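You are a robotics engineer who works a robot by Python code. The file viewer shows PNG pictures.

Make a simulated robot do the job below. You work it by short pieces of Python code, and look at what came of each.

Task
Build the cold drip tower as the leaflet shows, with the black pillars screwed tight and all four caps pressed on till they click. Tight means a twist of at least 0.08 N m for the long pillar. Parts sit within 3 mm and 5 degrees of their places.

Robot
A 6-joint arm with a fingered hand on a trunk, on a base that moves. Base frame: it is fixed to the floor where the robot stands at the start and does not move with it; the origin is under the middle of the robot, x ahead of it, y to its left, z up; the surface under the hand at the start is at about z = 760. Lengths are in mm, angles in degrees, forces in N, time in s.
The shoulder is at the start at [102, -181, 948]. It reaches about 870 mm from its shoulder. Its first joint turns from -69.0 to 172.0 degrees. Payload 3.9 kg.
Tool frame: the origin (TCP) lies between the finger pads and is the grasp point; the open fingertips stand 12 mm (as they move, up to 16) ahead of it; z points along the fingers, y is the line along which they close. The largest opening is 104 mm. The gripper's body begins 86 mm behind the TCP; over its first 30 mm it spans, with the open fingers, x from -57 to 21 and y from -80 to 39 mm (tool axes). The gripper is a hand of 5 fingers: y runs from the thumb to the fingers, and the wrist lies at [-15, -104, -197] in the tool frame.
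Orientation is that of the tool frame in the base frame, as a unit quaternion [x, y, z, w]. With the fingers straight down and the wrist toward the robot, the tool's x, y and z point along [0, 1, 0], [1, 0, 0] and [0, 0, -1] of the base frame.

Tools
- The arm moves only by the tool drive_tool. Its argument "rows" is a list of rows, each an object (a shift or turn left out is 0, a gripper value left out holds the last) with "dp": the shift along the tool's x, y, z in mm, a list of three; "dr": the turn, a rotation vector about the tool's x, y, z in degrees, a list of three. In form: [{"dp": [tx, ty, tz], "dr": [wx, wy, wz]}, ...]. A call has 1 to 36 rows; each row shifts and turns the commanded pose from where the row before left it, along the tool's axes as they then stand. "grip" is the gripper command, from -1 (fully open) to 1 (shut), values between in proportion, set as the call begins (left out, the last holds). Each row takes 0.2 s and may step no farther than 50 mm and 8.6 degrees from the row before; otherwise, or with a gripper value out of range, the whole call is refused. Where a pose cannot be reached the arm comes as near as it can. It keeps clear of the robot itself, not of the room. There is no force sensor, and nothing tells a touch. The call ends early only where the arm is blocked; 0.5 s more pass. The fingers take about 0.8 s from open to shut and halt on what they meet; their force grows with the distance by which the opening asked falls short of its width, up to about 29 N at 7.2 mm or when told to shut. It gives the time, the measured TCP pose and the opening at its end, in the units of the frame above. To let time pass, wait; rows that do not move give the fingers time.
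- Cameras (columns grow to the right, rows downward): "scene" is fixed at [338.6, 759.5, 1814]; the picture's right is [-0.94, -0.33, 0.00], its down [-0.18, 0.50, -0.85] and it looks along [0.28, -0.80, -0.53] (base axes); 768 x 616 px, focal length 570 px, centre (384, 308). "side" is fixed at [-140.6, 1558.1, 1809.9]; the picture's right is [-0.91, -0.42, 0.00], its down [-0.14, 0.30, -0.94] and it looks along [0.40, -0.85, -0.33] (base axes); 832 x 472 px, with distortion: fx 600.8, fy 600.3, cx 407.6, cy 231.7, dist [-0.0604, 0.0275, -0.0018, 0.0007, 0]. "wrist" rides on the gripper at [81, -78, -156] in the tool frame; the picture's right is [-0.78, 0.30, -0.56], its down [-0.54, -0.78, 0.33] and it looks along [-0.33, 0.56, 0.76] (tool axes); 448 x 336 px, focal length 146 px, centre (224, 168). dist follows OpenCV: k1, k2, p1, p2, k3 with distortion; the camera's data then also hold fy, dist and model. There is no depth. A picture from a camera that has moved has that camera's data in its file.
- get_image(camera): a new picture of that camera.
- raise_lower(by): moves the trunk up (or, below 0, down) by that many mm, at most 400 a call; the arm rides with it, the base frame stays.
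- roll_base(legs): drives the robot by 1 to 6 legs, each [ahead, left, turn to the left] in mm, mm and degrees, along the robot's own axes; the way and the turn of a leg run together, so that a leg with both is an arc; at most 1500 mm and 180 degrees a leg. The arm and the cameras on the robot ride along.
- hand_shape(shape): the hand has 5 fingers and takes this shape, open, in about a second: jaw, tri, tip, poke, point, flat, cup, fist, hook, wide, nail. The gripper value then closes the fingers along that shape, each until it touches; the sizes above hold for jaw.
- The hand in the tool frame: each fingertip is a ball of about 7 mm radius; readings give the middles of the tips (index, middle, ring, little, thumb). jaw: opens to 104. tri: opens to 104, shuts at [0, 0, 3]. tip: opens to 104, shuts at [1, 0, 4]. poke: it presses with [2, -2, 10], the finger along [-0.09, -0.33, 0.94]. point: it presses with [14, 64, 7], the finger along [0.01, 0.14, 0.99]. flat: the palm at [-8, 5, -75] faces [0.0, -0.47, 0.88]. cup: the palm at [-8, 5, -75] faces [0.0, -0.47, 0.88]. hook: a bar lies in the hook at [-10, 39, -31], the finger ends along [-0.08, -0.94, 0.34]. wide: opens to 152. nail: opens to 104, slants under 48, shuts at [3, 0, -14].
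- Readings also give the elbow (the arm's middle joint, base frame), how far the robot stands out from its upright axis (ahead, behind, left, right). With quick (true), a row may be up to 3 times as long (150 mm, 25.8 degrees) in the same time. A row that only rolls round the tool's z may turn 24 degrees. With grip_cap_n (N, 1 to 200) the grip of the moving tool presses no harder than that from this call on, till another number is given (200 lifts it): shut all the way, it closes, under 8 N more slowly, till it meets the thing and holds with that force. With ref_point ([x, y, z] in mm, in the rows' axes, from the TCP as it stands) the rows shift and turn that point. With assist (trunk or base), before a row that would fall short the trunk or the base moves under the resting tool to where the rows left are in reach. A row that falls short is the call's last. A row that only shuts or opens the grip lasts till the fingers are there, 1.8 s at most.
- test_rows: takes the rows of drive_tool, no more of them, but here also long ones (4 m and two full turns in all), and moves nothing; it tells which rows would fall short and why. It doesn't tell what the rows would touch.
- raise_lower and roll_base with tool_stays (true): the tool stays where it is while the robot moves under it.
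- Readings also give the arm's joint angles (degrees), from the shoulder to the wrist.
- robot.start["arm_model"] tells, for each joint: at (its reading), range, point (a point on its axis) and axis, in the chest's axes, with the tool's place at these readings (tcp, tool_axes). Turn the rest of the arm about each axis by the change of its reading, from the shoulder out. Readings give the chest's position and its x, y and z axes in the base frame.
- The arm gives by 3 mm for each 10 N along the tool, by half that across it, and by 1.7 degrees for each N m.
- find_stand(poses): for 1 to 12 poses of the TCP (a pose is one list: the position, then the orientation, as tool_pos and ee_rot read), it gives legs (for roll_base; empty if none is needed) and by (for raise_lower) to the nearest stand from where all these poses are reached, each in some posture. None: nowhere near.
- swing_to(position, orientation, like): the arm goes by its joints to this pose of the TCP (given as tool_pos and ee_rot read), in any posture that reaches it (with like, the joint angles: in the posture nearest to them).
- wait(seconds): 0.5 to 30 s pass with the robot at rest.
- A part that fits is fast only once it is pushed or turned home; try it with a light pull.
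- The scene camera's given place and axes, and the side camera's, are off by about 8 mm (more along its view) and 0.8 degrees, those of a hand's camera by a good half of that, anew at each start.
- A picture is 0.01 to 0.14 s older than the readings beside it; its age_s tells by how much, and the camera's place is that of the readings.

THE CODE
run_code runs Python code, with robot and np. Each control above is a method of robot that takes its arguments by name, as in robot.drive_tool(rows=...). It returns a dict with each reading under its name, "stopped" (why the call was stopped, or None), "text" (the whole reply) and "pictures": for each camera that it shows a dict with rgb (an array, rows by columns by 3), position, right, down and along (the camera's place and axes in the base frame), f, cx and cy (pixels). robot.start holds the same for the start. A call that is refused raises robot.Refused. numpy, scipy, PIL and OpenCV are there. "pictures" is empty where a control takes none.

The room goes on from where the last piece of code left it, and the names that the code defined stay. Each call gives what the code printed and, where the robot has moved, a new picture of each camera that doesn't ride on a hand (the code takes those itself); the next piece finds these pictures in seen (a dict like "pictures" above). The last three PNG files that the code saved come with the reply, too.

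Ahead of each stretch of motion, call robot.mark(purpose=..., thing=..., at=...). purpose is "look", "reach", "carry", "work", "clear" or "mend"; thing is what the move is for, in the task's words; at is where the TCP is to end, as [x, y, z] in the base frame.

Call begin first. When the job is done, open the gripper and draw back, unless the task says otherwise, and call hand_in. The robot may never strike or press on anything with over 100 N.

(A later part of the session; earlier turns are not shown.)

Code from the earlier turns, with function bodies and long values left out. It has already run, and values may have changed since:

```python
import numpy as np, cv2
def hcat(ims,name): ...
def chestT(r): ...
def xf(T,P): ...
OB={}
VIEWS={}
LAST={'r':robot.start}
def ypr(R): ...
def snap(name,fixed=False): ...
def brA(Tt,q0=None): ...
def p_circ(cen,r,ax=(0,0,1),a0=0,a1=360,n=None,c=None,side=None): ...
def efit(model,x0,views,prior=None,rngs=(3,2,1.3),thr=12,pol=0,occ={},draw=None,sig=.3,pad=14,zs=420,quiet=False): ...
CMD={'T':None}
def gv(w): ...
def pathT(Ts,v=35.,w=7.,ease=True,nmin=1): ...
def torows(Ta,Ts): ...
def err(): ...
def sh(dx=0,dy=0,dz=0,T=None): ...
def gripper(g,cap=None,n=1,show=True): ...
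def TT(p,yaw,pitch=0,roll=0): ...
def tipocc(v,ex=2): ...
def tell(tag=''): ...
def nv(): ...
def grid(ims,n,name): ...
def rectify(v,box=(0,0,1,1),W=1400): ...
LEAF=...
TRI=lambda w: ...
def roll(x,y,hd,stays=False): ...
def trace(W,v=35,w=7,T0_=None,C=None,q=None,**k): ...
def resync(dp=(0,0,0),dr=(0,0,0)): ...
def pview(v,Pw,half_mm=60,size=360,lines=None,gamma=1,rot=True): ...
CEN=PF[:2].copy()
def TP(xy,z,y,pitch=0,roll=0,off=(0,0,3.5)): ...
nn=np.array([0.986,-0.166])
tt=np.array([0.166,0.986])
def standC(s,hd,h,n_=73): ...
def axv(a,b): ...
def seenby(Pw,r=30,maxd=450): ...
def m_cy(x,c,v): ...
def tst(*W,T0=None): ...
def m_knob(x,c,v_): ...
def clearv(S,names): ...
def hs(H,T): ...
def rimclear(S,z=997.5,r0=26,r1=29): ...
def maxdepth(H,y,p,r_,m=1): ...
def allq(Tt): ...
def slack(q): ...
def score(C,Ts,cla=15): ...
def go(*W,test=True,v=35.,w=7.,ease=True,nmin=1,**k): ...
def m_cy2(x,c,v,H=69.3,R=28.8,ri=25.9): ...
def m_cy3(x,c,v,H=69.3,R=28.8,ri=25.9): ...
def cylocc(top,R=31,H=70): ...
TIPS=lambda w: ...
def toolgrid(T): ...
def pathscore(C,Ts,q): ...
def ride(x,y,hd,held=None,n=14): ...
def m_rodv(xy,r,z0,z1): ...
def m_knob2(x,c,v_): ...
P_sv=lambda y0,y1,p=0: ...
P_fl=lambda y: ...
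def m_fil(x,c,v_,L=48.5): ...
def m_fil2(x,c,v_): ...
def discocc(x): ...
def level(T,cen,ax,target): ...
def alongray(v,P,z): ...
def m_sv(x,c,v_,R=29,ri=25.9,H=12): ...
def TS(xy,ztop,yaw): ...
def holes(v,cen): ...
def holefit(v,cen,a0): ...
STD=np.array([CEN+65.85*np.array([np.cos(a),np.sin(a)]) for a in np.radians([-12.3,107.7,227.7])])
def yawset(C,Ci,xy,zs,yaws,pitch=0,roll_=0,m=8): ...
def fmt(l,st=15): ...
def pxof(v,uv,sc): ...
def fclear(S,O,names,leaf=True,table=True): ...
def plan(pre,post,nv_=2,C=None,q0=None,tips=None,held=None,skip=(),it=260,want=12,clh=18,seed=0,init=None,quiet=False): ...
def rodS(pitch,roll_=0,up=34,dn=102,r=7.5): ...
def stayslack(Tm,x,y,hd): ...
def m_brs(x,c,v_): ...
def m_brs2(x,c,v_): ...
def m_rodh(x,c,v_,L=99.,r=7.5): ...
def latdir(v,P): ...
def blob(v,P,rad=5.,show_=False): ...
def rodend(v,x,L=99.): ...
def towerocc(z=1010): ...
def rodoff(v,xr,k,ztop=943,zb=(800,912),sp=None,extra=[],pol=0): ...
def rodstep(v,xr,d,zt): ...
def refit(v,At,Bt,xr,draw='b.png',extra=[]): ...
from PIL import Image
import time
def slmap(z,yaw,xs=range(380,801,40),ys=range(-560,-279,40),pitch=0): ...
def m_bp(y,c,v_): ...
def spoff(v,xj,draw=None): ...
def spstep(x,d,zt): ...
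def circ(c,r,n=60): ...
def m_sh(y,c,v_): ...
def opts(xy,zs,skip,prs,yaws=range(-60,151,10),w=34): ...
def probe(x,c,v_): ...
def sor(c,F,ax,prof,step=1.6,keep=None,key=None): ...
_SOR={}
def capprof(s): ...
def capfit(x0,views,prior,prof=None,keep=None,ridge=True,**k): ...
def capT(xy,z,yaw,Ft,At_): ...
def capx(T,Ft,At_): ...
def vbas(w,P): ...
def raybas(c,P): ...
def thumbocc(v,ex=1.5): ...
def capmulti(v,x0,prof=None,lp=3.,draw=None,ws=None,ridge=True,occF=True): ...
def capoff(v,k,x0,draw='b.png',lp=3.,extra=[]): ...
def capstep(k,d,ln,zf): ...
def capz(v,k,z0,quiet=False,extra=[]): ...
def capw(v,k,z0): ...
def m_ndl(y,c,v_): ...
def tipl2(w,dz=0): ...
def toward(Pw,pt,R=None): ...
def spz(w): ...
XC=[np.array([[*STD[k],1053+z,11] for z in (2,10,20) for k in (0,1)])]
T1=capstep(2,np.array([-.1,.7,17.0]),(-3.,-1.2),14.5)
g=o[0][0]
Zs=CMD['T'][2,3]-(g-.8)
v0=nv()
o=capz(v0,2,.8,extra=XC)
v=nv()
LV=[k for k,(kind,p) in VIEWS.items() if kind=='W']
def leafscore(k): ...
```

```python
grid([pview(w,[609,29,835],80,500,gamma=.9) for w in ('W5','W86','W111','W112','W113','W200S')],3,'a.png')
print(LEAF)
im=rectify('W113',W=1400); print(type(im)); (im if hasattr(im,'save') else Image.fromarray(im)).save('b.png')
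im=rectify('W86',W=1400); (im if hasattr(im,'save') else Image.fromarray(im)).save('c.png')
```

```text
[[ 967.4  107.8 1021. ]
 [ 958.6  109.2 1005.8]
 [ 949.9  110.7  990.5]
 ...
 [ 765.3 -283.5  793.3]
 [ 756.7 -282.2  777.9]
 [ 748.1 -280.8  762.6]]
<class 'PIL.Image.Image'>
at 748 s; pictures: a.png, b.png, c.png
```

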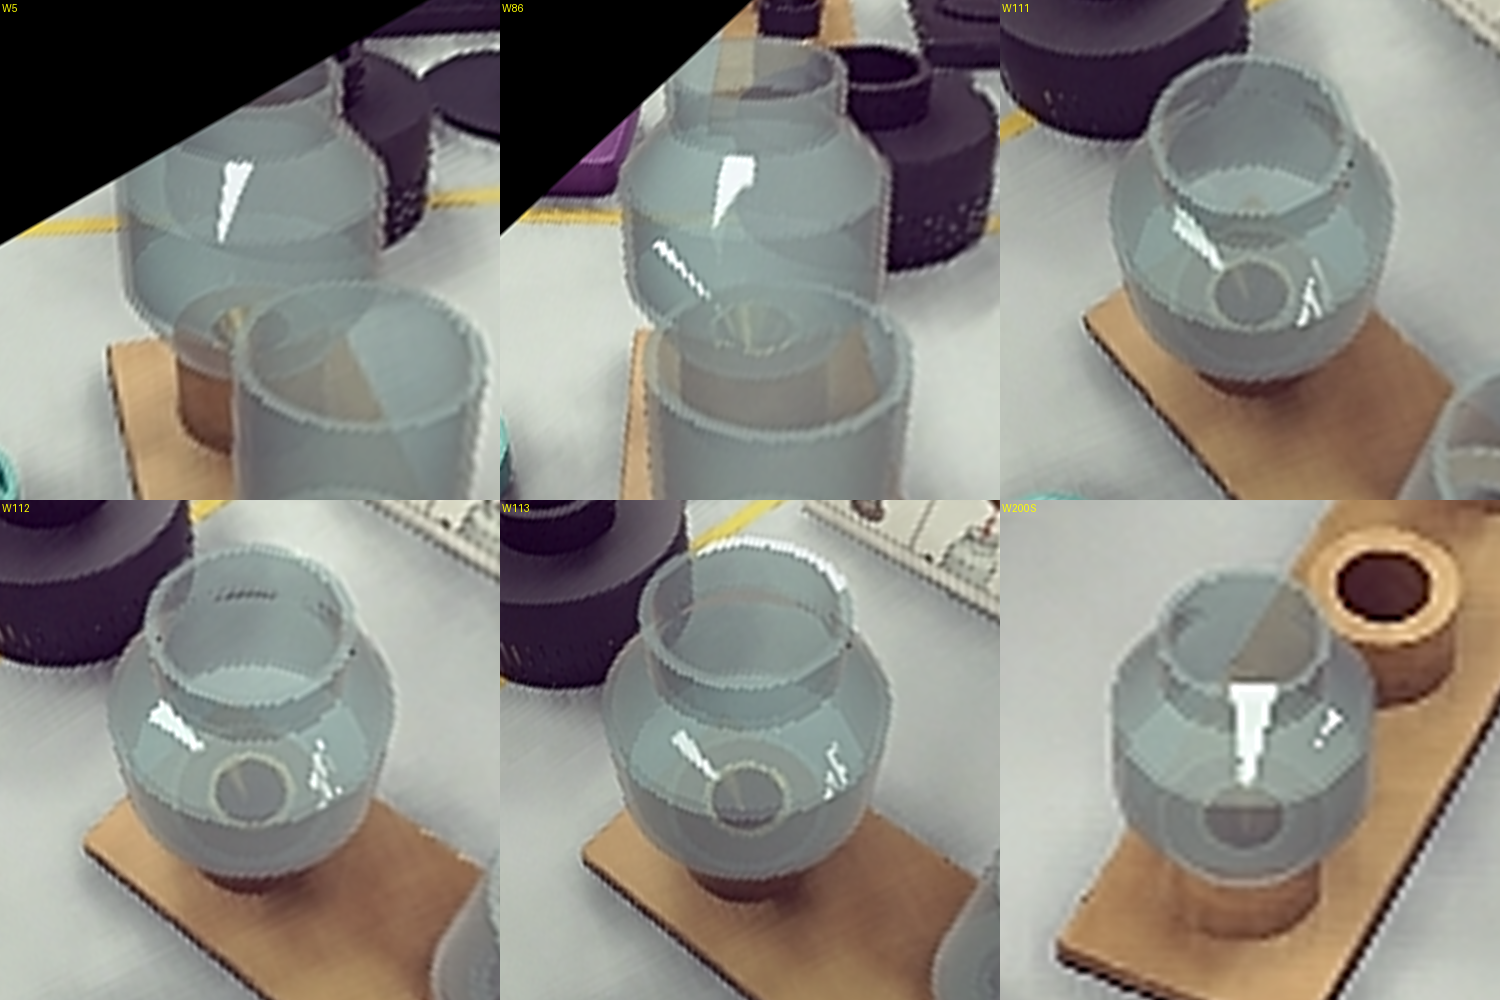

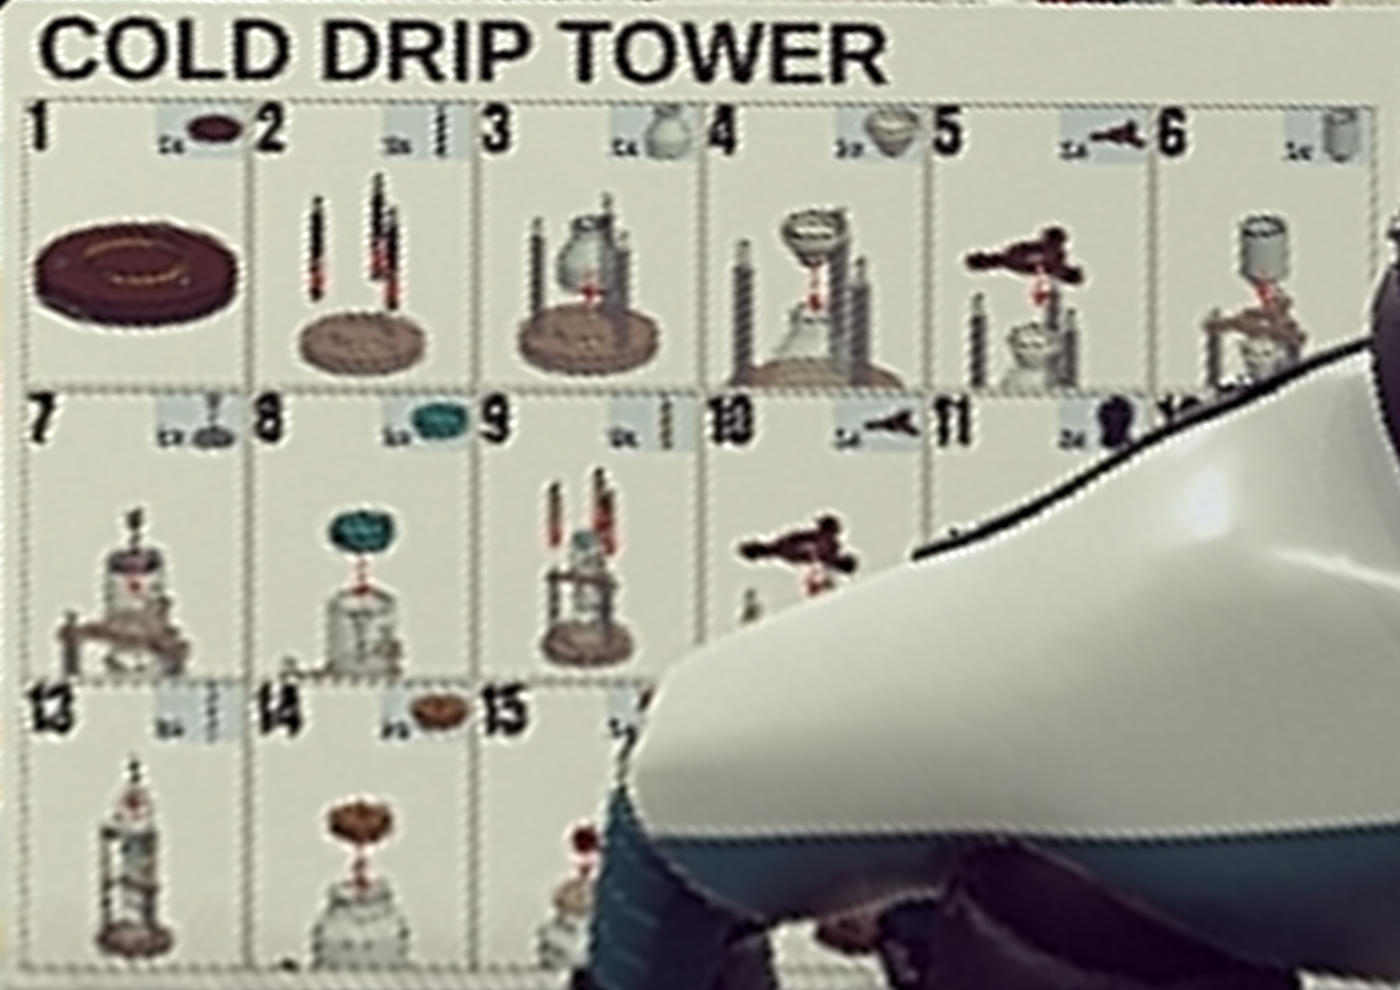

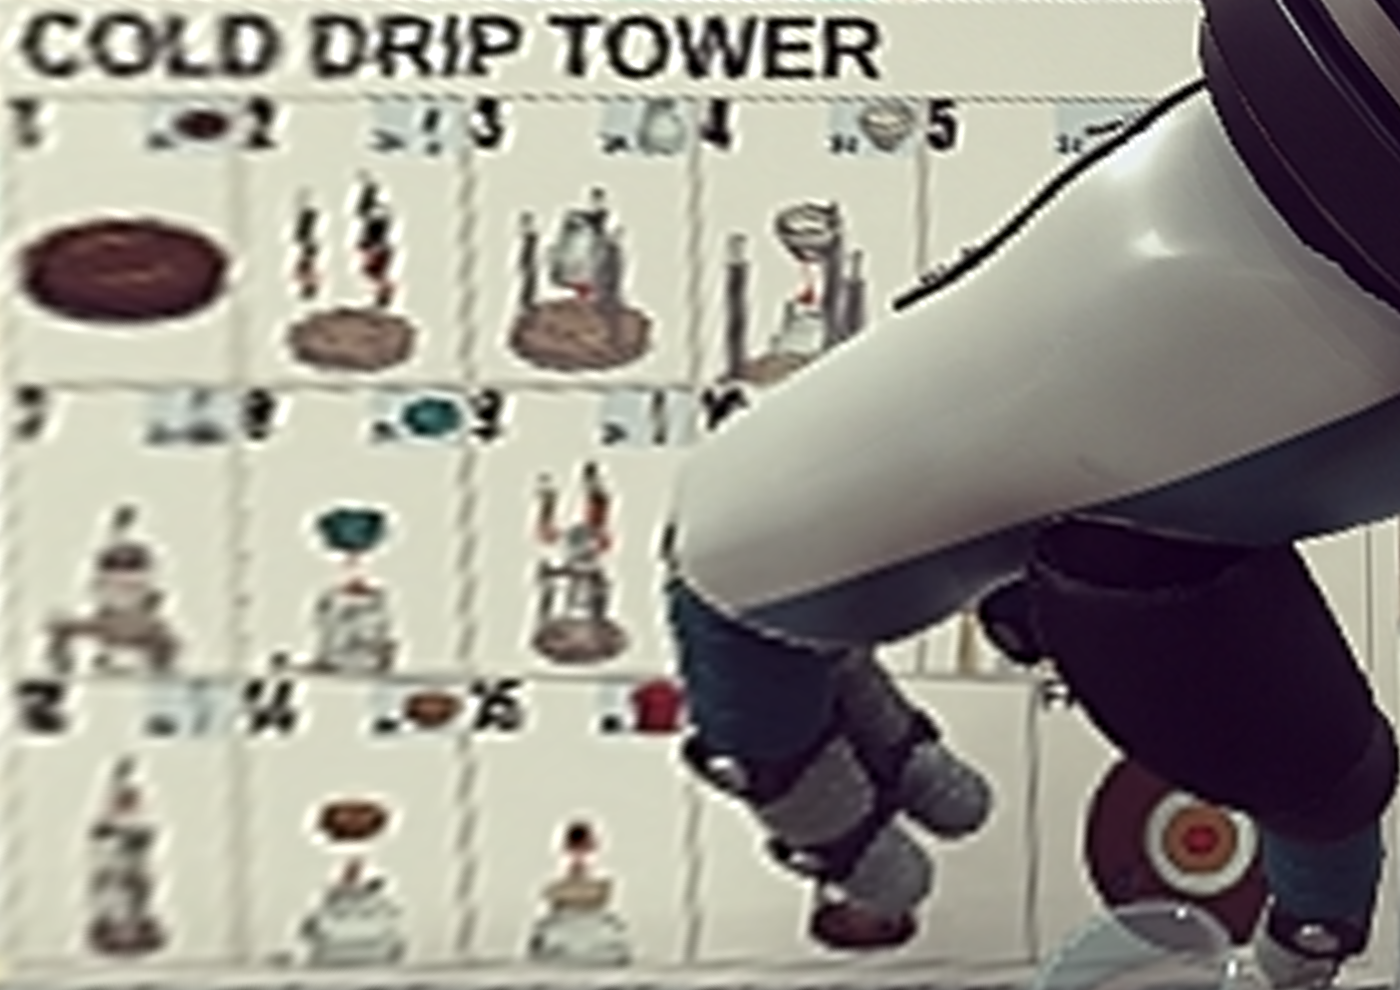

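```python
def gprof(s): return [(s[0],0),(s[1],s[2]),(s[1],s[3]),(s[4],s[5]),(s[4],s[6])]
def m_gl(y,c,w,ws):
    i=ws.index(w); F=np.array([y[0],y[1],802.]); u,t=raybas(c,np.array([609,29,850.])); F=F+u*y[9+2*i]+t*y[10+2*i]; pf=gprof(y[2:9])
    return [sor(c,F,[0,0,1.],pf,step=4,key=w),p_circ(F+[0,0,pf[-1][1]],pf[-1][0],c=c,side='near',a1=80,n=14)]
ws=['W111','W112','W113','W86','W200S','W200D']; _SOR.clear()
y=efit(lambda y,c,w:m_gl(y,c,w,ws),[609,29,24,43,20,58,28,78,94]+[0,0]*len(ws),ws,prior=[3,3,4,2,5,5,2,5,4]+[1.2,1.2]*len(ws),thr=6,rngs=(4,3,2,1.5),draw='b.png',zs=420)
print(y.round(1))
```

```text
[610.21, 30.1, 24.42, 41.82, 23.77, 60.16, 26.83, 78.5, 93.96, 0.38, -0.96, 0.39, 0.16, -0.75, -0.62, 0.6, 0.33, -0.39, -2.31, 0.02, -1.81] sd [0.76, 0.89, 1.02, 0.14, 0.97, 0.84, 0.11, 1.1, 0.74, 0.86, 0.84, 0.88, 0.84, 0.88, 0.85, 0.77, 0.79, 0.79, 0.99, 0.79, 0.98] {'W111': (92, 0.12), 'W112': (93, 0.11), 'W113': (96, 0.14), 'W86': (94, 0.17), 'W200S': (100, 0.28), 'W200D': (110, 0.2)}
[610.2  30.1  24.4  41.8  23.8  60.2  26.8  78.5  94.    0.4  -1.    0.4   0.2  -0.8  -0.6   0.6   0.3  -0.4  -2.3   0.   -1.8]
at 748 s; pictures: b.png
```

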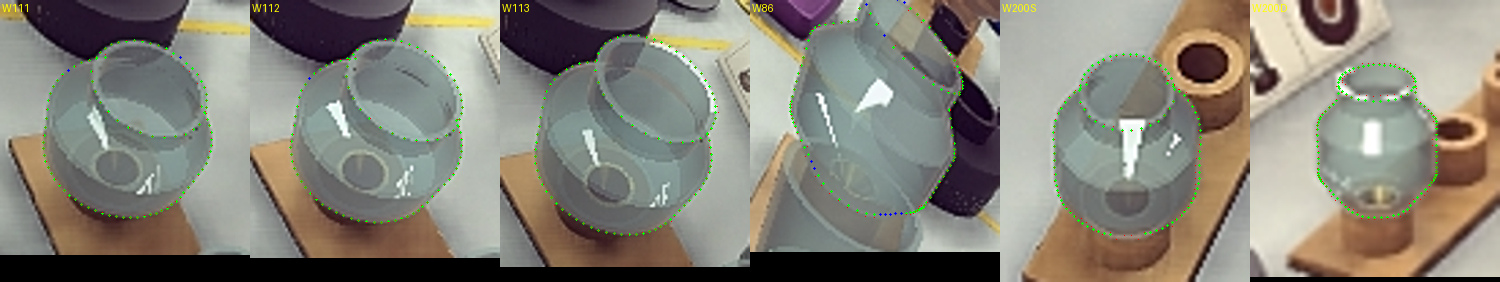

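```python
GL=(610.2,30.1); GP=[(24.4,0),(41.8,23.8),(41.8,60.2),(26.8,78.5),(26.8,94.)]
OB['globe']=[*GL,42.,864.]; OB['globeN']=[*GL,27.,896.]
def fastscore(Ci,Ts):
    w=1e9
    for T in Ts:
        q=brA(Ci@T)
        if q is None or q[5]>0: return -99
        w=min(w,slack(q))
        if w<0: return w
    return w
def bestyaw(Ci,xy,zs,yaws,p):
    s=[(fastscore(Ci,[TP(xy,z,y,p) for z in zs]),y) for y in yaws]; return max(s)
t0=time.time(); res=[]
for s in (-300,-225,-150,-75,0):
    for hd in (10,20,30,40,50):
        Ci_=np.linalg.inv(standC(s,hd,370,73)); row=[]
        for p in (0,15):
            a=bestyaw(Ci_,GL,(890,), range(20,101,20),p); b=bestyaw(Ci_,CEN,(1195,1140),range(-40,61,20),p); row+=[(int(a[0]),a[1]),(int(b[0]),b[1])]
        n=[bestyaw(Ci_,CEN,(1295,1160),range(-40,61,20),p) for p in (0,15,30)]
        print(s,hd,'globe p0',row[:2],'p15',row[2:],'needle',[(int(a),b) for a,b in n])
print(time.time()-t0)
```

```text
-300 10 globe p0 [(-99, 100), (4, 0)] p15 [(-99, 100), (14, 40)] needle [(-99, 60), (10, 40), (18, 40)]
-300 20 globe p0 [(-99, 100), (19, 20)] p15 [(-99, 100), (28, 40)] needle [(15, 0), (27, 40), (33, 40)]
-300 30 globe p0 [(-99, 100), (23, 20)] p15 [(-16, 40), (37, 20)] needle [(17, 20), (25, 20), (35, 20)]
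-300 40 globe p0 [(-99, 100), (24, 20)] p15 [(-3, 60), (24, 0)] needle [(12, 20), (21, 0), (25, -20)]
-300 50 globe p0 [(8, 80), (6, -40)] p15 [(15, 100), (10, -40)] needle [(1, -40), (5, -40), (12, -40)]
-225 10 globe p0 [(-99, 100), (11, 0)] p15 [(-99, 100), (22, 40)] needle [(4, 0), (17, 20), (27, 40)]
-225 20 globe p0 [(-99, 100), (26, 20)] p15 [(-16, 60), (34, 20)] needle [(21, 0), (27, 20), (39, 20)]
-225 30 globe p0 [(-99, 100), (23, 20)] p15 [(-2, 80), (35, 0)] needle [(14, 20), (26, 20), (30, -20)]
-225 40 globe p0 [(5, 100), (17, -20)] p15 [(11, 100), (16, -40)] needle [(11, 0), (15, -20), (18, -40)]
-225 50 globe p0 [(17, 100), (-99, 60)] p15 [(23, 100), (-99, 60)] needle [(-30, 60), (-99, 60), (-99, 60)]
-150 10 globe p0 [(-99, 100), (19, 0)] p15 [(-14, 80), (27, 20)] needle [(8, -20), (26, 20), (31, 20)]
-150 20 globe p0 [(-10, 80), (26, 0)] p15 [(-5, 80), (37, 20)] needle [(20, 20), (27, 20), (39, 0)]
-150 30 globe p0 [(1, 100), (26, 20)] p15 [(7, 100), (30, -20)] needle [(14, 20), (20, -20), (28, -20)]
-150 40 globe p0 [(12, 100), (14, -40)] p15 [(19, 100), (9, -40)] needle [(5, -40), (9, -40), (11, -40)]
-150 50 globe p0 [(26, 100), (-99, 60)] p15 [(33, 100), (-99, 60)] needle [(-99, 60), (-99, 60), (-99, 60)]
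-75 10 globe p0 [(-13, 80), (21, -20)] p15 [(-8, 80), (35, 20)] needle [(8, -20), (29, 0), (40, 20)]
-75 20 globe p0 [(-2, 100), (27, 0)] p15 [(3, 100), (35, -20)] needle [(21, 0), (29, 0), (38, -20)]
-75 30 globe p0 [(8, 100), (22, -20)] p15 [(15, 100), (25, -40)] needle [(16, 0), (18, -40), (26, -40)]
-75 40 globe p0 [(21, 100), (-99, 60)] p15 [(29, 100), (-99, 60)] needle [(-35, 40), (-99, 60), (-99, 60)]
-75 50 globe p0 [(38, 100), (-99, 60)] p15 [(37, 100), (-99, 60)] needle [(-99, 60), (-99, 60), (-99, 60)]
0 10 globe p0 [(-5, 100), (14, -20)] p15 [(0, 100), (39, 0)] needle [(-11, -20), (33, 0), (35, -20)]
0 20 globe p0 [(4, 100), (30, -20)] p15 [(12, 100), (33, -40)] needle [(21, -20), (29, -20), (36, -40)]
0 30 globe p0 [(17, 100), (20, -40)] p15 [(25, 100), (9, -40)] needle [(17, -40), (9, -40), (-99, 60)]
0 40 globe p0 [(33, 80), (-99, 60)] p15 [(41, 100), (-99, 60)] needle [(-99, 60), (-99, 60), (-99, 60)]
0 50 globe p0 [(28, 100), (-99, 60)] p15 [(23, 20), (-99, 60)] needle [(-99, 60), (-99, 60), (-99, 60)]
18.510783433914185
at 748 s; pictures: none, as the robot has not moved
```

```python
LID=(475.2,-108.2); RED=(400.5,-380.9); NDL=(497.3,-327.5)
t0=time.time(); TAB={}
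for s in (-225,-150,-100,-50,0,50):
    for hd in (20,25,30,35,40):
        Ci_=np.linalg.inv(standC(s,hd,370,73)); f=lambda xy,zs,yaws,p:(lambda a:(int(a[0]),a[1]))(bestyaw(Ci_,xy,zs,yaws,p))
        o=dict(gl=f(GL,(890,935),range(40,121,20),0),top=f(CEN,(1195,1140),range(-60,41,20),0),ndl=f(NDL,(905,965),range(-40,121,20),0),ntop=f(CEN,(1295,1160),range(-60,41,20),0),lid=f(LID,(775,810),range(0,141,20),0),red=f(RED,(783,820),range(-40,121,20),0))
        TAB[s,hd]=o; print(s,hd,o)
print(time.time()-t0)
```

```text
-225 20 {'gl': (-99, 120), 'top': (26, 20), 'ndl': (20, 80), 'ntop': (21, 0), 'lid': (-8, 120), 'red': (29, 100)}
-225 25 {'gl': (-99, 120), 'top': (24, 20), 'ndl': (23, 100), 'ntop': (17, 0), 'lid': (-3, 120), 'red': (27, 100)}
-225 30 {'gl': (-99, 120), 'top': (23, 20), 'ndl': (20, 100), 'ntop': (14, 20), 'lid': (0, 120), 'red': (29, 120)}
-225 35 {'gl': (-1, 80), 'top': (25, 20), 'ndl': (16, 120), 'ntop': (13, 20), 'lid': (5, 120), 'red': (27, 120)}
-225 40 {'gl': (5, 100), 'top': (17, -20), 'ndl': (6, -40), 'ntop': (11, 0), 'lid': (10, 120), 'red': (16, 120)}
-150 20 {'gl': (-10, 80), 'top': (26, 0), 'ndl': (26, 100), 'ntop': (20, 20), 'lid': (-1, 100), 'red': (31, 100)}
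-150 25 {'gl': (-6, 80), 'top': (24, 20), 'ndl': (19, 120), 'ntop': (17, 0), 'lid': (3, 100), 'red': (30, 120)}
-150 30 {'gl': (1, 100), 'top': (26, 20), 'ndl': (11, -40), 'ntop': (14, 20), 'lid': (8, 100), 'red': (19, 120)}
-150 35 {'gl': (6, 120), 'top': (21, -20), 'ndl': (6, -40), 'ntop': (13, 0), 'lid': (14, 100), 'red': (17, -20)}
-150 40 {'gl': (12, 100), 'top': (14, -40), 'ndl': (2, -40), 'ntop': (5, -40), 'lid': (19, 100), 'red': (17, -40)}
-100 20 {'gl': (-4, 100), 'top': (27, 0), 'ndl': (17, 100), 'ntop': (21, 0), 'lid': (4, 100), 'red': (29, 120)}
-100 25 {'gl': (0, 100), 'top': (26, 0), 'ndl': (12, 120), 'ntop': (17, 0), 'lid': (9, 100), 'red': (21, -20)}
-100 30 {'gl': (5, 100), 'top': (22, -20), 'ndl': (5, -40), 'ntop': (15, 0), 'lid': (15, 100), 'red': (21, -40)}
-100 35 {'gl': (11, 100), 'top': (16, -40), 'ndl': (-99, 120), 'ntop': (11, 40), 'lid': (21, 100), 'red': (15, -40)}
-100 40 {'gl': (18, 100), 'top': (8, -60), 'ndl': (-99, 120), 'ntop': (5, -60), 'lid': (27, 100), 'red': (9, -40)}
-50 20 {'gl': (0, 100), 'top': (28, 0), 'ndl': (17, 120), 'ntop': (22, 0), 'lid': (11, 100), 'red': (23, -40)}
-50 25 {'gl': (5, 100), 'top': (27, 0), 'ndl': (5, -40), 'ntop': (19, 0), 'lid': (17, 100), 'red': (19, -40)}
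-50 30 {'gl': (11, 100), 'top': (20, -40), 'ndl': (-99, 120), 'ntop': (16, -20), 'lid': (23, 100), 'red': (12, -40)}
-50 35 {'gl': (17, 100), 'top': (13, -60), 'ndl': (-99, 120), 'ntop': (10, -60), 'lid': (29, 100), 'red': (5, -40)}
-50 40 {'gl': (24, 100), 'top': (0, -60), 'ndl': (-99, 120), 'ntop': (1, -60), 'lid': (34, 120), 'red': (-99, 120)}
0 20 {'gl': (4, 100), 'top': (30, -20), 'ndl': (6, 120), 'ntop': (21, -20), 'lid': (19, 100), 'red': (18, -40)}
0 25 {'gl': (11, 100), 'top': (26, -20), 'ndl': (-99, 120), 'ntop': (22, 0), 'lid': (25, 100), 'red': (9, -40)}
0 30 {'gl': (17, 100), 'top': (20, -40), 'ndl': (-99, 120), 'ntop': (17, -40), 'lid': (31, 100), 'red': (1, -40)}
0 35 {'gl': (24, 80), 'top': (16, -60), 'ndl': (-99, 120), 'ntop': (14, -60), 'lid': (34, 120), 'red': (-99, 120)}
0 40 {'gl': (30, 80), 'top': (-99, 40), 'ndl': (-99, 120), 'ntop': (-99, 40), 'lid': (32, 120), 'red': (-99, 120)}
50 20 {'gl': (11, 100), 'top': (25, -20), 'ndl': (-2, 120), 'ntop': (10, -20), 'lid': (28, 80), 'red': (13, 120)}
50 25 {'gl': (17, 80), 'top': (27, -40), 'ndl': (-99, 120), 'ntop': (19, -20), 'lid': (34, 100), 'red': (6, 120)}
50 30 {'gl': (25, 80), 'top': (23, -60), 'ndl': (-99, 120), 'ntop': (14, -40), 'lid': (32, 120), 'red': (0, 120)}
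50 35 {'gl': (29, 80), 'top': (8, -60), 'ndl': (-99, 120), 'ntop': (9, -60), 'lid': (31, 120), 'red': (-99, 120)}
50 40 {'gl': (33, 100), 'top': (-99, 40), 'ndl': (-99, 120), 'ntop': (-99, 40), 'lid': (29, 140), 'red': (-99, 120)}
25.467715978622437
at 748 s; pictures: none, as the robot has not moved
```

```python
def showq(Ci_,name,xy,zs,yaws,p=0,ro=0):
    for y in yaws:
        qs=[brA(Ci_@TP(xy,z,y,p,ro)) for z in zs]
        if any(q is None for q in qs): continue
        print('  ',name,'yaw',y,[(int(slack(q)),q[[0,1,3,4,5,6]].round().astype(int).tolist()) for q in qs])
for s,hd in ((-50,22),(-70,23)):
    Ci_=np.linalg.inv(standC(s,hd,370,73)); print(s,hd)
    showq(Ci_,'gl',GL,(890,935),range(60,121,20)); showq(Ci_,'top',CEN,(1140,1195),range(-20,61,20))
    showq(Ci_,'ndl',NDL,(903,960),range(-60,141,20)); showq(Ci_,'ntop',CEN,(1160,1295),range(-40,41,20))
    showq(Ci_,'lid',LID,(775,810),range(60,141,20)); showq(Ci_,'red',RED,(783,820),range(-60,141,20))
```

```text
-50 22
   gl yaw 60 [(-3, [22, -7, 84, 16, -76, -37]), (-4, [24, -7, 90, 15, -84, -34])]
   gl yaw 80 [(0, [27, -3, 78, 28, -84, -55]), (0, [29, -3, 84, 28, -91, -51])]
   gl yaw 100 [(1, [35, -1, 67, 35, -92, -73]), (1, [35, -1, 74, 36, -98, -68])]
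   top yaw -20 [(32, [49, 42, 64, 16, -83, 20]), (26, [57, 42, 62, 14, -88, 17])]
   top yaw 0 [(33, [49, 46, 62, 32, -80, 0]), (28, [58, 45, 60, 29, -87, -2])]
   top yaw 20 [(28, [57, 47, 51, 43, -82, -26]), (26, [66, 46, 49, 38, -88, -27])]
   ndl yaw -60 [(16, [-12, 18, 115, -19, -99, 83]), (5, [-10, 22, 123, -15, -109, 81])]
   ndl yaw -40 [(18, [-20, 25, 120, -11, -86, 73]), (8, [-20, 33, 129, -5, -96, 76])]
   ndl yaw -20 [(15, [-30, 38, 123, -2, -71, 68]), (5, [-41, 65, 132, 7, -72, 93])]
   ndl yaw 100 [(13, [-17, 67, 101, 102, -67, -80]), (-13, [-31, 94, 105, 129, -49, -88])]
   ndl yaw 120 [(23, [-4, 56, 95, 93, -91, -94]), (11, [-8, 69, 102, 105, -86, -90])]
   ndl yaw 140 [(4, [4, 48, 92, 83, -110, -108]), (6, [3, 56, 99, 94, -109, -102])]
   ntop yaw -40 [(26, [55, 37, 58, -1, -88, 36]), (20, [78, 34, 47, -11, -94, 27])]
   ntop yaw -20 [(30, [52, 42, 63, 16, -85, 19]), (20, [76, 38, 52, 4, -94, 9])]
   ntop yaw 0 [(32, [52, 46, 62, 31, -83, -1]), (21, [78, 41, 49, 18, -94, -9])]
   ntop yaw 20 [(27, [60, 47, 51, 42, -84, -26]), (7, [91, 42, 31, 22, -91, -33])]
   lid yaw 60 [(9, [-10, 6, 102, 30, -63, -42]), (9, [-10, 7, 108, 29, -68, -39])]
   lid yaw 80 [(13, [-5, 10, 97, 42, -73, -61]), (14, [-5, 11, 104, 42, -78, -56])]
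   lid yaw 100 [(13, [2, 11, 91, 47, -85, -78]), (15, [1, 12, 98, 48, -89, -74])]
   lid yaw 120 [(12, [9, 9, 83, 46, -97, -96]), (13, [8, 10, 91, 48, -102, -91])]
   lid yaw 140 [(7, [15, 6, 75, 39, -107, -114]), (2, [14, 7, 83, 42, -113, -110])]
   red yaw -60 [(21, [-32, 18, 105, -22, -74, 98]), (24, [-35, 22, 113, -19, -80, 98])]
   red yaw -40 [(25, [-39, 23, 106, -21, -59, 88]), (23, [-42, 28, 114, -18, -65, 89])]
   red yaw -20 [(21, [-44, 30, 106, -19, -43, 79]), (16, [-50, 37, 114, -17, -48, 84])]
   red yaw 0 [(12, [-49, 37, 104, -14, -28, 67]), (10, [-56, 47, 110, -18, -31, 82])]
   red yaw 20 [(0, [-51, 44, 103, 4, -15, 42]), (-4, [-60, 59, 102, -38, -11, 98])]
   red yaw 60 [(4, [-48, 64, 103, 99, -20, -62]), (-5, [-57, 85, 102, 160, -11, -106])]
   red yaw 80 [(17, [-39, 62, 96, 106, -39, -86]), (1, [-50, 79, 102, 127, -27, -93])]
   red yaw 100 [(22, [-30, 58, 92, 100, -59, -99]), (10, [-38, 70, 98, 111, -50, -98])]
   red yaw 120 [(28, [-21, 52, 89, 90, -78, -111]), (18, [-28, 61, 96, 98, -72, -107])]
   red yaw 140 [(21, [-14, 46, 87, 78, -94, -124]), (24, [-19, 54, 95, 86, -91, -119])]
-70 23
   gl yaw 60 [(-4, [23, -8, 82, 14, -75, -36]), (-5, [25, -9, 88, 13, -82, -34])]
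   gl yaw 80 [(0, [29, -4, 75, 27, -83, -54]), (-1, [30, -4, 82, 26, -89, -50])]
   gl yaw 100 [(0, [36, -2, 64, 34, -90, -73]), (0, [37, -2, 72, 34, -97, -68])]
   top yaw -20 [(30, [48, 42, 66, 16, -84, 22]), (25, [56, 41, 64, 13, -90, 19])]
   top yaw 0 [(33, [48, 46, 65, 32, -81, 2]), (27, [56, 45, 63, 29, -88, 0])]
   top yaw 20 [(32, [54, 47, 56, 44, -82, -22]), (26, [63, 47, 54, 40, -88, -23])]
   ndl yaw -60 [(15, [-11, 15, 114, -22, -99, 82]), (5, [-8, 18, 122, -20, -110, 78])]
   ndl yaw -40 [(18, [-18, 21, 119, -15, -88, 71]), (9, [-17, 27, 128, -9, -98, 72])]
   ndl yaw -20 [(14, [-27, 32, 123, -4, -74, 64]), (5, [-30, 47, 133, 4, -81, 75])]
   ndl yaw 100 [(14, [-16, 66, 103, 100, -67, -77]), (-10, [-29, 91, 107, 124, -49, -82])]
   ndl yaw 120 [(24, [-4, 55, 97, 92, -91, -91]), (12, [-7, 67, 104, 103, -85, -87])]
   ndl yaw 140 [(5, [4, 46, 93, 82, -110, -106]), (6, [4, 55, 100, 93, -109, -99])]
   ntop yaw -40 [(25, [55, 36, 60, -1, -90, 37]), (19, [77, 33, 49, -12, -96, 28])]
   ntop yaw -20 [(28, [51, 42, 66, 15, -86, 21]), (19, [74, 38, 55, 4, -96, 11])]
   ntop yaw 0 [(31, [51, 46, 65, 31, -84, 2]), (19, [76, 41, 53, 18, -95, -7])]
   ntop yaw 20 [(30, [57, 47, 55, 42, -85, -22]), (16, [85, 42, 39, 25, -94, -29])]
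   lid yaw 60 [(6, [-8, 4, 101, 27, -63, -42]), (7, [-9, 4, 107, 27, -69, -38])]
   lid yaw 80 [(10, [-3, 8, 97, 40, -73, -60]), (11, [-4, 9, 104, 39, -78, -56])]
   lid yaw 100 [(12, [3, 9, 90, 45, -85, -78]), (13, [2, 10, 98, 46, -89, -73])]
   lid yaw 120 [(10, [10, 8, 82, 45, -97, -95]), (11, [9, 9, 90, 46, -101, -90])]
   lid yaw 140 [(7, [16, 5, 73, 38, -106, -113]), (2, [15, 5, 82, 40, -112, -109])]
   red yaw -60 [(18, [-31, 15, 105, -25, -75, 98]), (20, [-33, 18, 113, -22, -81, 96])]
   red yaw -40 [(22, [-37, 20, 107, -23, -60, 87]), (23, [-40, 24, 115, -20, -66, 87])]
   red yaw -20 [(22, [-43, 26, 107, -20, -45, 76]), (18, [-47, 32, 115, -17, -51, 80])]
   red yaw 0 [(15, [-47, 34, 106, -13, -30, 64]), (12, [-54, 42, 113, -16, -34, 75])]
   red yaw 20 [(3, [-50, 41, 105, 3, -19, 40]), (1, [-58, 52, 108, -16, -17, 70])]
   red yaw 40 [(0, [-50, 50, 107, 41, -15, -3]), (-9, [-60, 59, 107, 7, -6, 38])]
   red yaw 80 [(19, [-40, 61, 99, 102, -38, -81]), (2, [-50, 78, 105, 121, -25, -86])]
   red yaw 100 [(23, [-31, 57, 94, 98, -58, -95]), (11, [-39, 69, 101, 108, -49, -94])]
   red yaw 120 [(29, [-22, 51, 91, 89, -77, -108]), (19, [-28, 61, 98, 97, -71, -104])]
   red yaw 140 [(21, [-15, 45, 89, 77, -94, -121]), (24, [-19, 53, 97, 85, -90, -116])]
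at 748 s; pictures: none, as the robot has not moved
```

```python
ST=73*nn+(-46)*tt; print(ST)
Tup=sh(0,0,30); Tw=TT((725,-455,1135),30,0,0)
robot.mark(purpose='clear',thing='black cap',at=Tw[:3,3].round(1).tolist())
gripper(gv(34),show=False); tell('open')
go(Tup,Tw,skip=('capB','e2B','bB','bBs','arm2B'),v=25); tell()
v=nv(); snap(v,True); spz(v)
for k in range(3): capz(v,k,.8,extra=[np.array([[*STD[j],1053+z,11] for z in (2,10,20) for j in range(3) if j!=k])])
ride(ST[0],ST[1],22.5)
hcat([pview(v,[*CEN,1055],95,750),pview(v+'S',[*CEN,1040],95,750)],'a.png')
```

```text
[ 64.3 -57.5]
open t 749.9 [750.4, -491.7, 1071.8] yaw 20.1 err [1.1, -0.7, -1.4] 0.08 open 35.5 [[8.9, 23.9, 3.8], [-8.8, 24.3, 2.9], [0.0, -24.9, 3.3]]
sim: n 5 ik True margin 34 elbow 80 arm 175 capB hand 24 sp2  qend [27.0, 56.0, 0.0, 91.0, 53.0, -81.0, 5.0]
t 751.6 pos [725.6, -456.7, 1135.1] ypr [29.9, 0.0, 0.0] err [0.6, -1.7, 0.1] [0.0, 0.0, -0.1] open 35.5
 t 751.6 [725.6, -456.7, 1135.1] yaw 29.9 err [0.6, -1.7, 0.1] -0.10 open 35.5 [[8.9, 23.9, 3.8], [-8.8, 24.3, 2.9], [0.0, -24.9, 3.3]]
  spider W201 [ 794.7 -441.9 1051.   -12.2   -0.3    0.1] eyelets [1051.3 1050.8 1050.9]
  cap foot over eyelet (scene, side) [np.float64(0.8), np.float64(-1.5)] z [np.float64(1051.5), np.float64(1049.2)]
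  cap foot over eyelet (scene, side) [np.float64(-0.1), np.float64(3.2)] z [np.float64(1050.2), np.float64(1053.4)]
  cap foot over eyelet (scene, side) [np.float64(-0.1), np.float64(-1.3)] z [np.float64(1050.8), np.float64(1049.0)]
ride: clear (np.float64(49.43792050178416), 'capA') n max 73 hand ends [ 726. -363. 1135.] [17.  0.  0.]
at 752 s; pictures: scene, side, a.png
```

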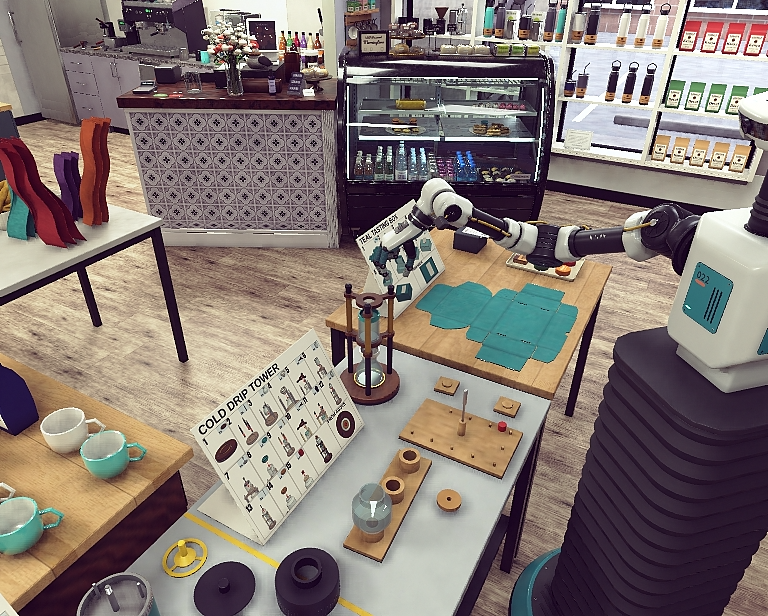

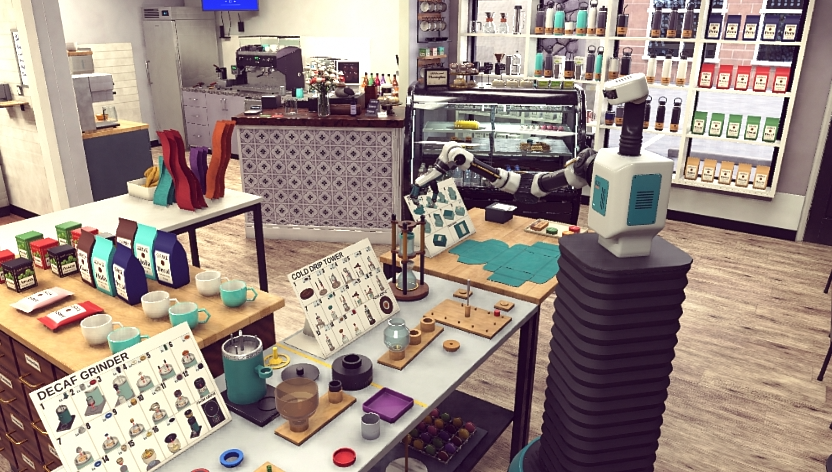

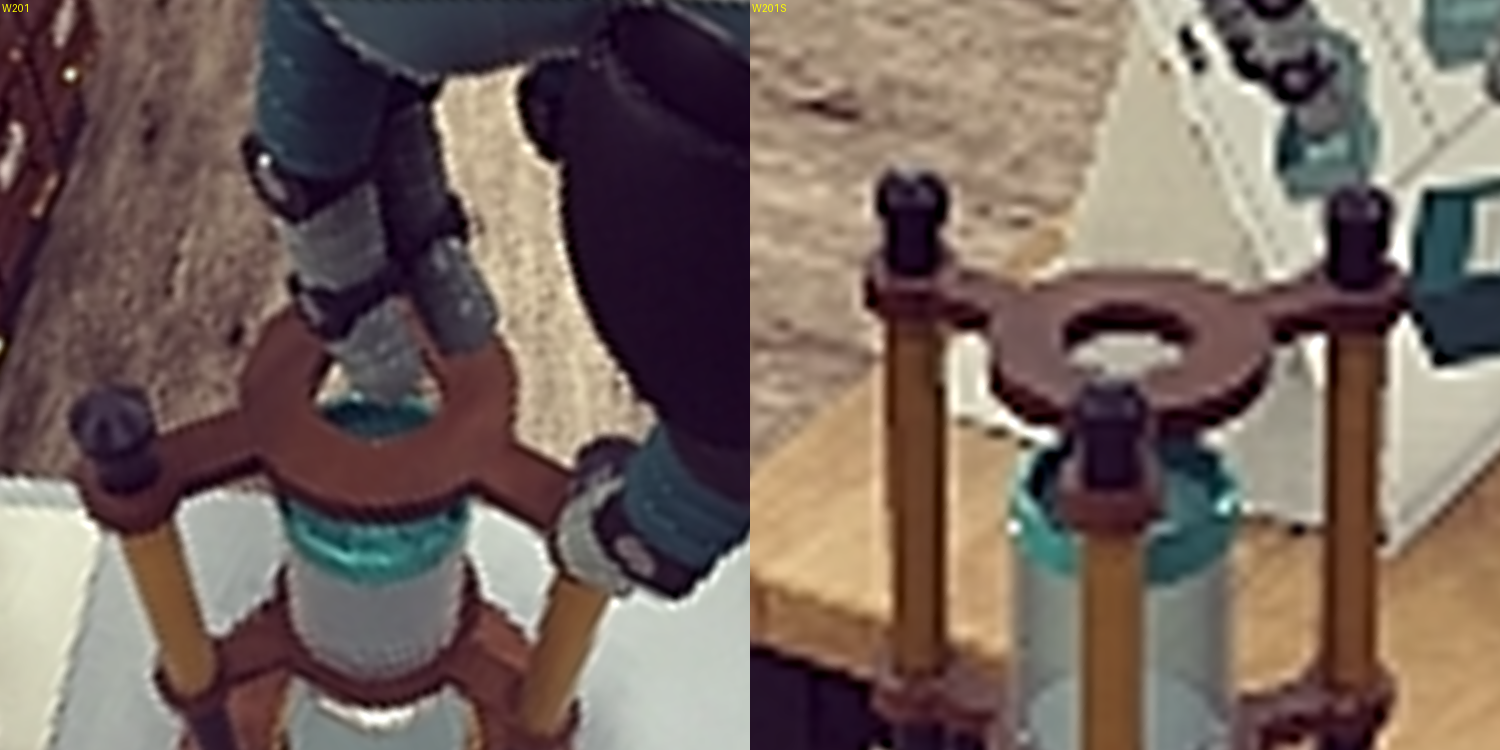

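```python
robot.mark(purpose='reach',thing='globe',at=[610,30,894])
roll(ST[0],ST[1],22.5); tell()
r=LAST['r']; C=chestT(r); Ci=np.linalg.inv(C); print(r['joint angles'],r['trunk travel left (down, up)'])
showq(Ci,'gl',GL,(889,915,945),range(60,111,10))
Th=TP(GL,915,85,off=(0,-.5,5.3))
W=[TT((660,-180,1050),52),TT((618,0,950),80),Th]
Ts=pathT([CMD['T']]+W,15,4,False); print([round(slack(brA(Ci@T))) for T in Ts]); trace(W,tips=TRI(72))
print(robot.test_rows(rows=torows(CMD['T'],pathT([CMD['T']]+W+[TP(GL,888,85)],38,7,True,1)))['text'][:300])
```

```text
rolled t 754.1 [58.8, -63.4, 22.8] [724.1, -364.7, 1135.1] err [ 2.4 -0.8  0.1] [-0.2 -0.  -0.4] 
 t 754.1 [724.1, -364.7, 1135.1] yaw 17.4 err [2.4, -0.8, 0.1] -0.39 open 35.5 [[8.9, 23.9, 3.8], [-8.8, 24.3, 2.9], [0.0, -24.9, 3.3]]
[26.5, 57.4, 0.0, 92.5, 53.6, -81.2, 6.6] [-452.0, 5.0]
   gl yaw 60 [(-2, [23, -6, 83, 16, -76, -36]), (-2, [24, -6, 87, 16, -80, -35]), (-3, [25, -6, 91, 15, -85, -34])]
   gl yaw 70 [(0, [25, -3, 80, 23, -80, -46]), (0, [26, -4, 84, 23, -84, -44]), (0, [27, -4, 88, 23, -88, -42])]
   gl yaw 80 [(1, [28, -2, 76, 29, -84, -55]), (1, [29, -2, 80, 29, -87, -53]), (0, [30, -2, 84, 29, -92, -50])]
   gl yaw 90 [(2, [32, -1, 71, 33, -87, -64]), (2, [32, -1, 76, 33, -91, -61]), (2, [33, -1, 80, 33, -96, -59])]
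   gl yaw 100 [(2, [36, 0, 65, 36, -91, -73]), (2, [36, 0, 70, 36, -95, -71]), (2, [36, 0, 74, 36, -99, -68])]
   gl yaw 110 [(2, [40, 0, 57, 37, -95, -83]), (2, [40, 0, 63, 37, -99, -80]), (2, [40, 0, 68, 38, -103, -77])]
[23, 24, 24, 26, 27, 28, 30, 32, 31, 30, 30, 29, 28, 27, 26, 25, 24, 23, 22, 22, 21, 19, 17, 15, 13, 11, 9, 7, 6, 4, 3, 2]
sim: n 15 ik True margin 21 elbow 78 arm 167 capA hand 19 globeN  qend [30.0, -1.0, 0.0, 78.0, 31.0, -90.0, -57.0]
   [(57, 94, -80), (52, 99, -81), (43, 102, -84), (32, 102, -89), (21, 100, -92), (11, 94, -94), (2, 86, -92), (-1, 78, -89)]
every row is in reach
fingertips at the last pose, as now bent (base frame): [[610.0, 54.0, 886.0], [628.0, 52.0, 887.0], [641.0, 20.0, 945.0], [652.0, 18.0, 952.0], [614.0, 4.0, 887.0]]
at 754 s; pictures: scene, side
```

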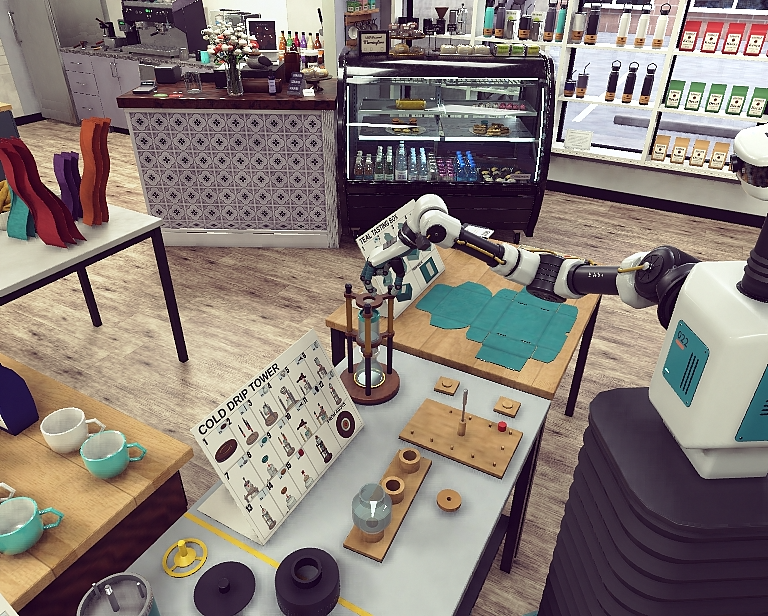

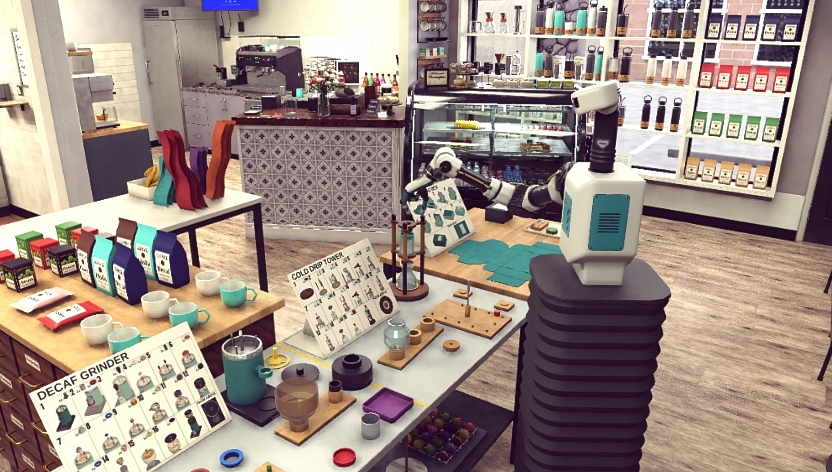

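```python
resync((2.,-1.,0),(-.1,0,-.3))
go(*W,grip=gv(70),tips=TRI(70),v=38); tell('hover')
v=nv(); snap(v,True)
def glfit(x0,views,prior,prof=None,**k):
    _SOR.clear(); pf=GP if prof is None else prof
    def m(y,c,w):
        F=np.array(y[:3]); ax=axv(y[3],y[4]); return [sor(c,F,ax,pf,step=3.5,key=w),p_circ(F+ax*pf[-1][1],pf[-1][0],ax,c=c,side='near',a1=80,n=16)]
    return efit(m,x0,views,prior=prior,thr=k.pop('thr',6),**k)
x=glfit([*GL,802,0,0],[v],[4,4,2,.2,.2],occ={v:tipocc(v)},rngs=(4,3,2,1.4),draw='b.png')
xS=glfit([*GL,802,0,0],[v+'S',v+'D'],[4,4,2,.2,.2],occ={v+s:tipocc(v) for s in 'SD'},rngs=(2,1.4))
P=xf(VIEWS[v][1]['T'],[0,0,30]); hcat([pview(v+s,P,75,500,lines=tipl2(v+s),gamma=.9) for s in ('','S','D')],'a.png')
```

```text
sim: n 14 ik True margin 21 elbow 78 arm 167 capA hand 18 globeN  qend [30.0, -1.0, 0.0, 78.0, 31.0, -90.0, -57.0]
t 757.3 pos [612.3, 30.3, 920.0] ypr [84.8, 0.1, -0.1] err [2.1, -0.3, -0.3] [0.1, -0.1, -0.2] open 69.6
hover t 757.3 [612.3, 30.3, 920.0] yaw 84.8 err [2.1, -0.3, -0.3] -0.16 open 69.6 [[8.9, 41.9, 4.2], [-8.9, 42.4, 2.3], [-0.5, -42.8, 3.0]]
[610.98, 31.99, 802.54, -0.14, -0.09] sd [0.38, 0.33, 0.64, 0.27, 0.23] {'W202': (88, 0.1)}
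[609.75, 31.83, 801.43, 0.01, -0.14] sd [0.42, 0.77, 0.88, 0.25, 0.34] {'W202S': (89, 0.16), 'W202D': (114, 0.18)}
at 757 s; pictures: scene, side, b.png, a.png
```

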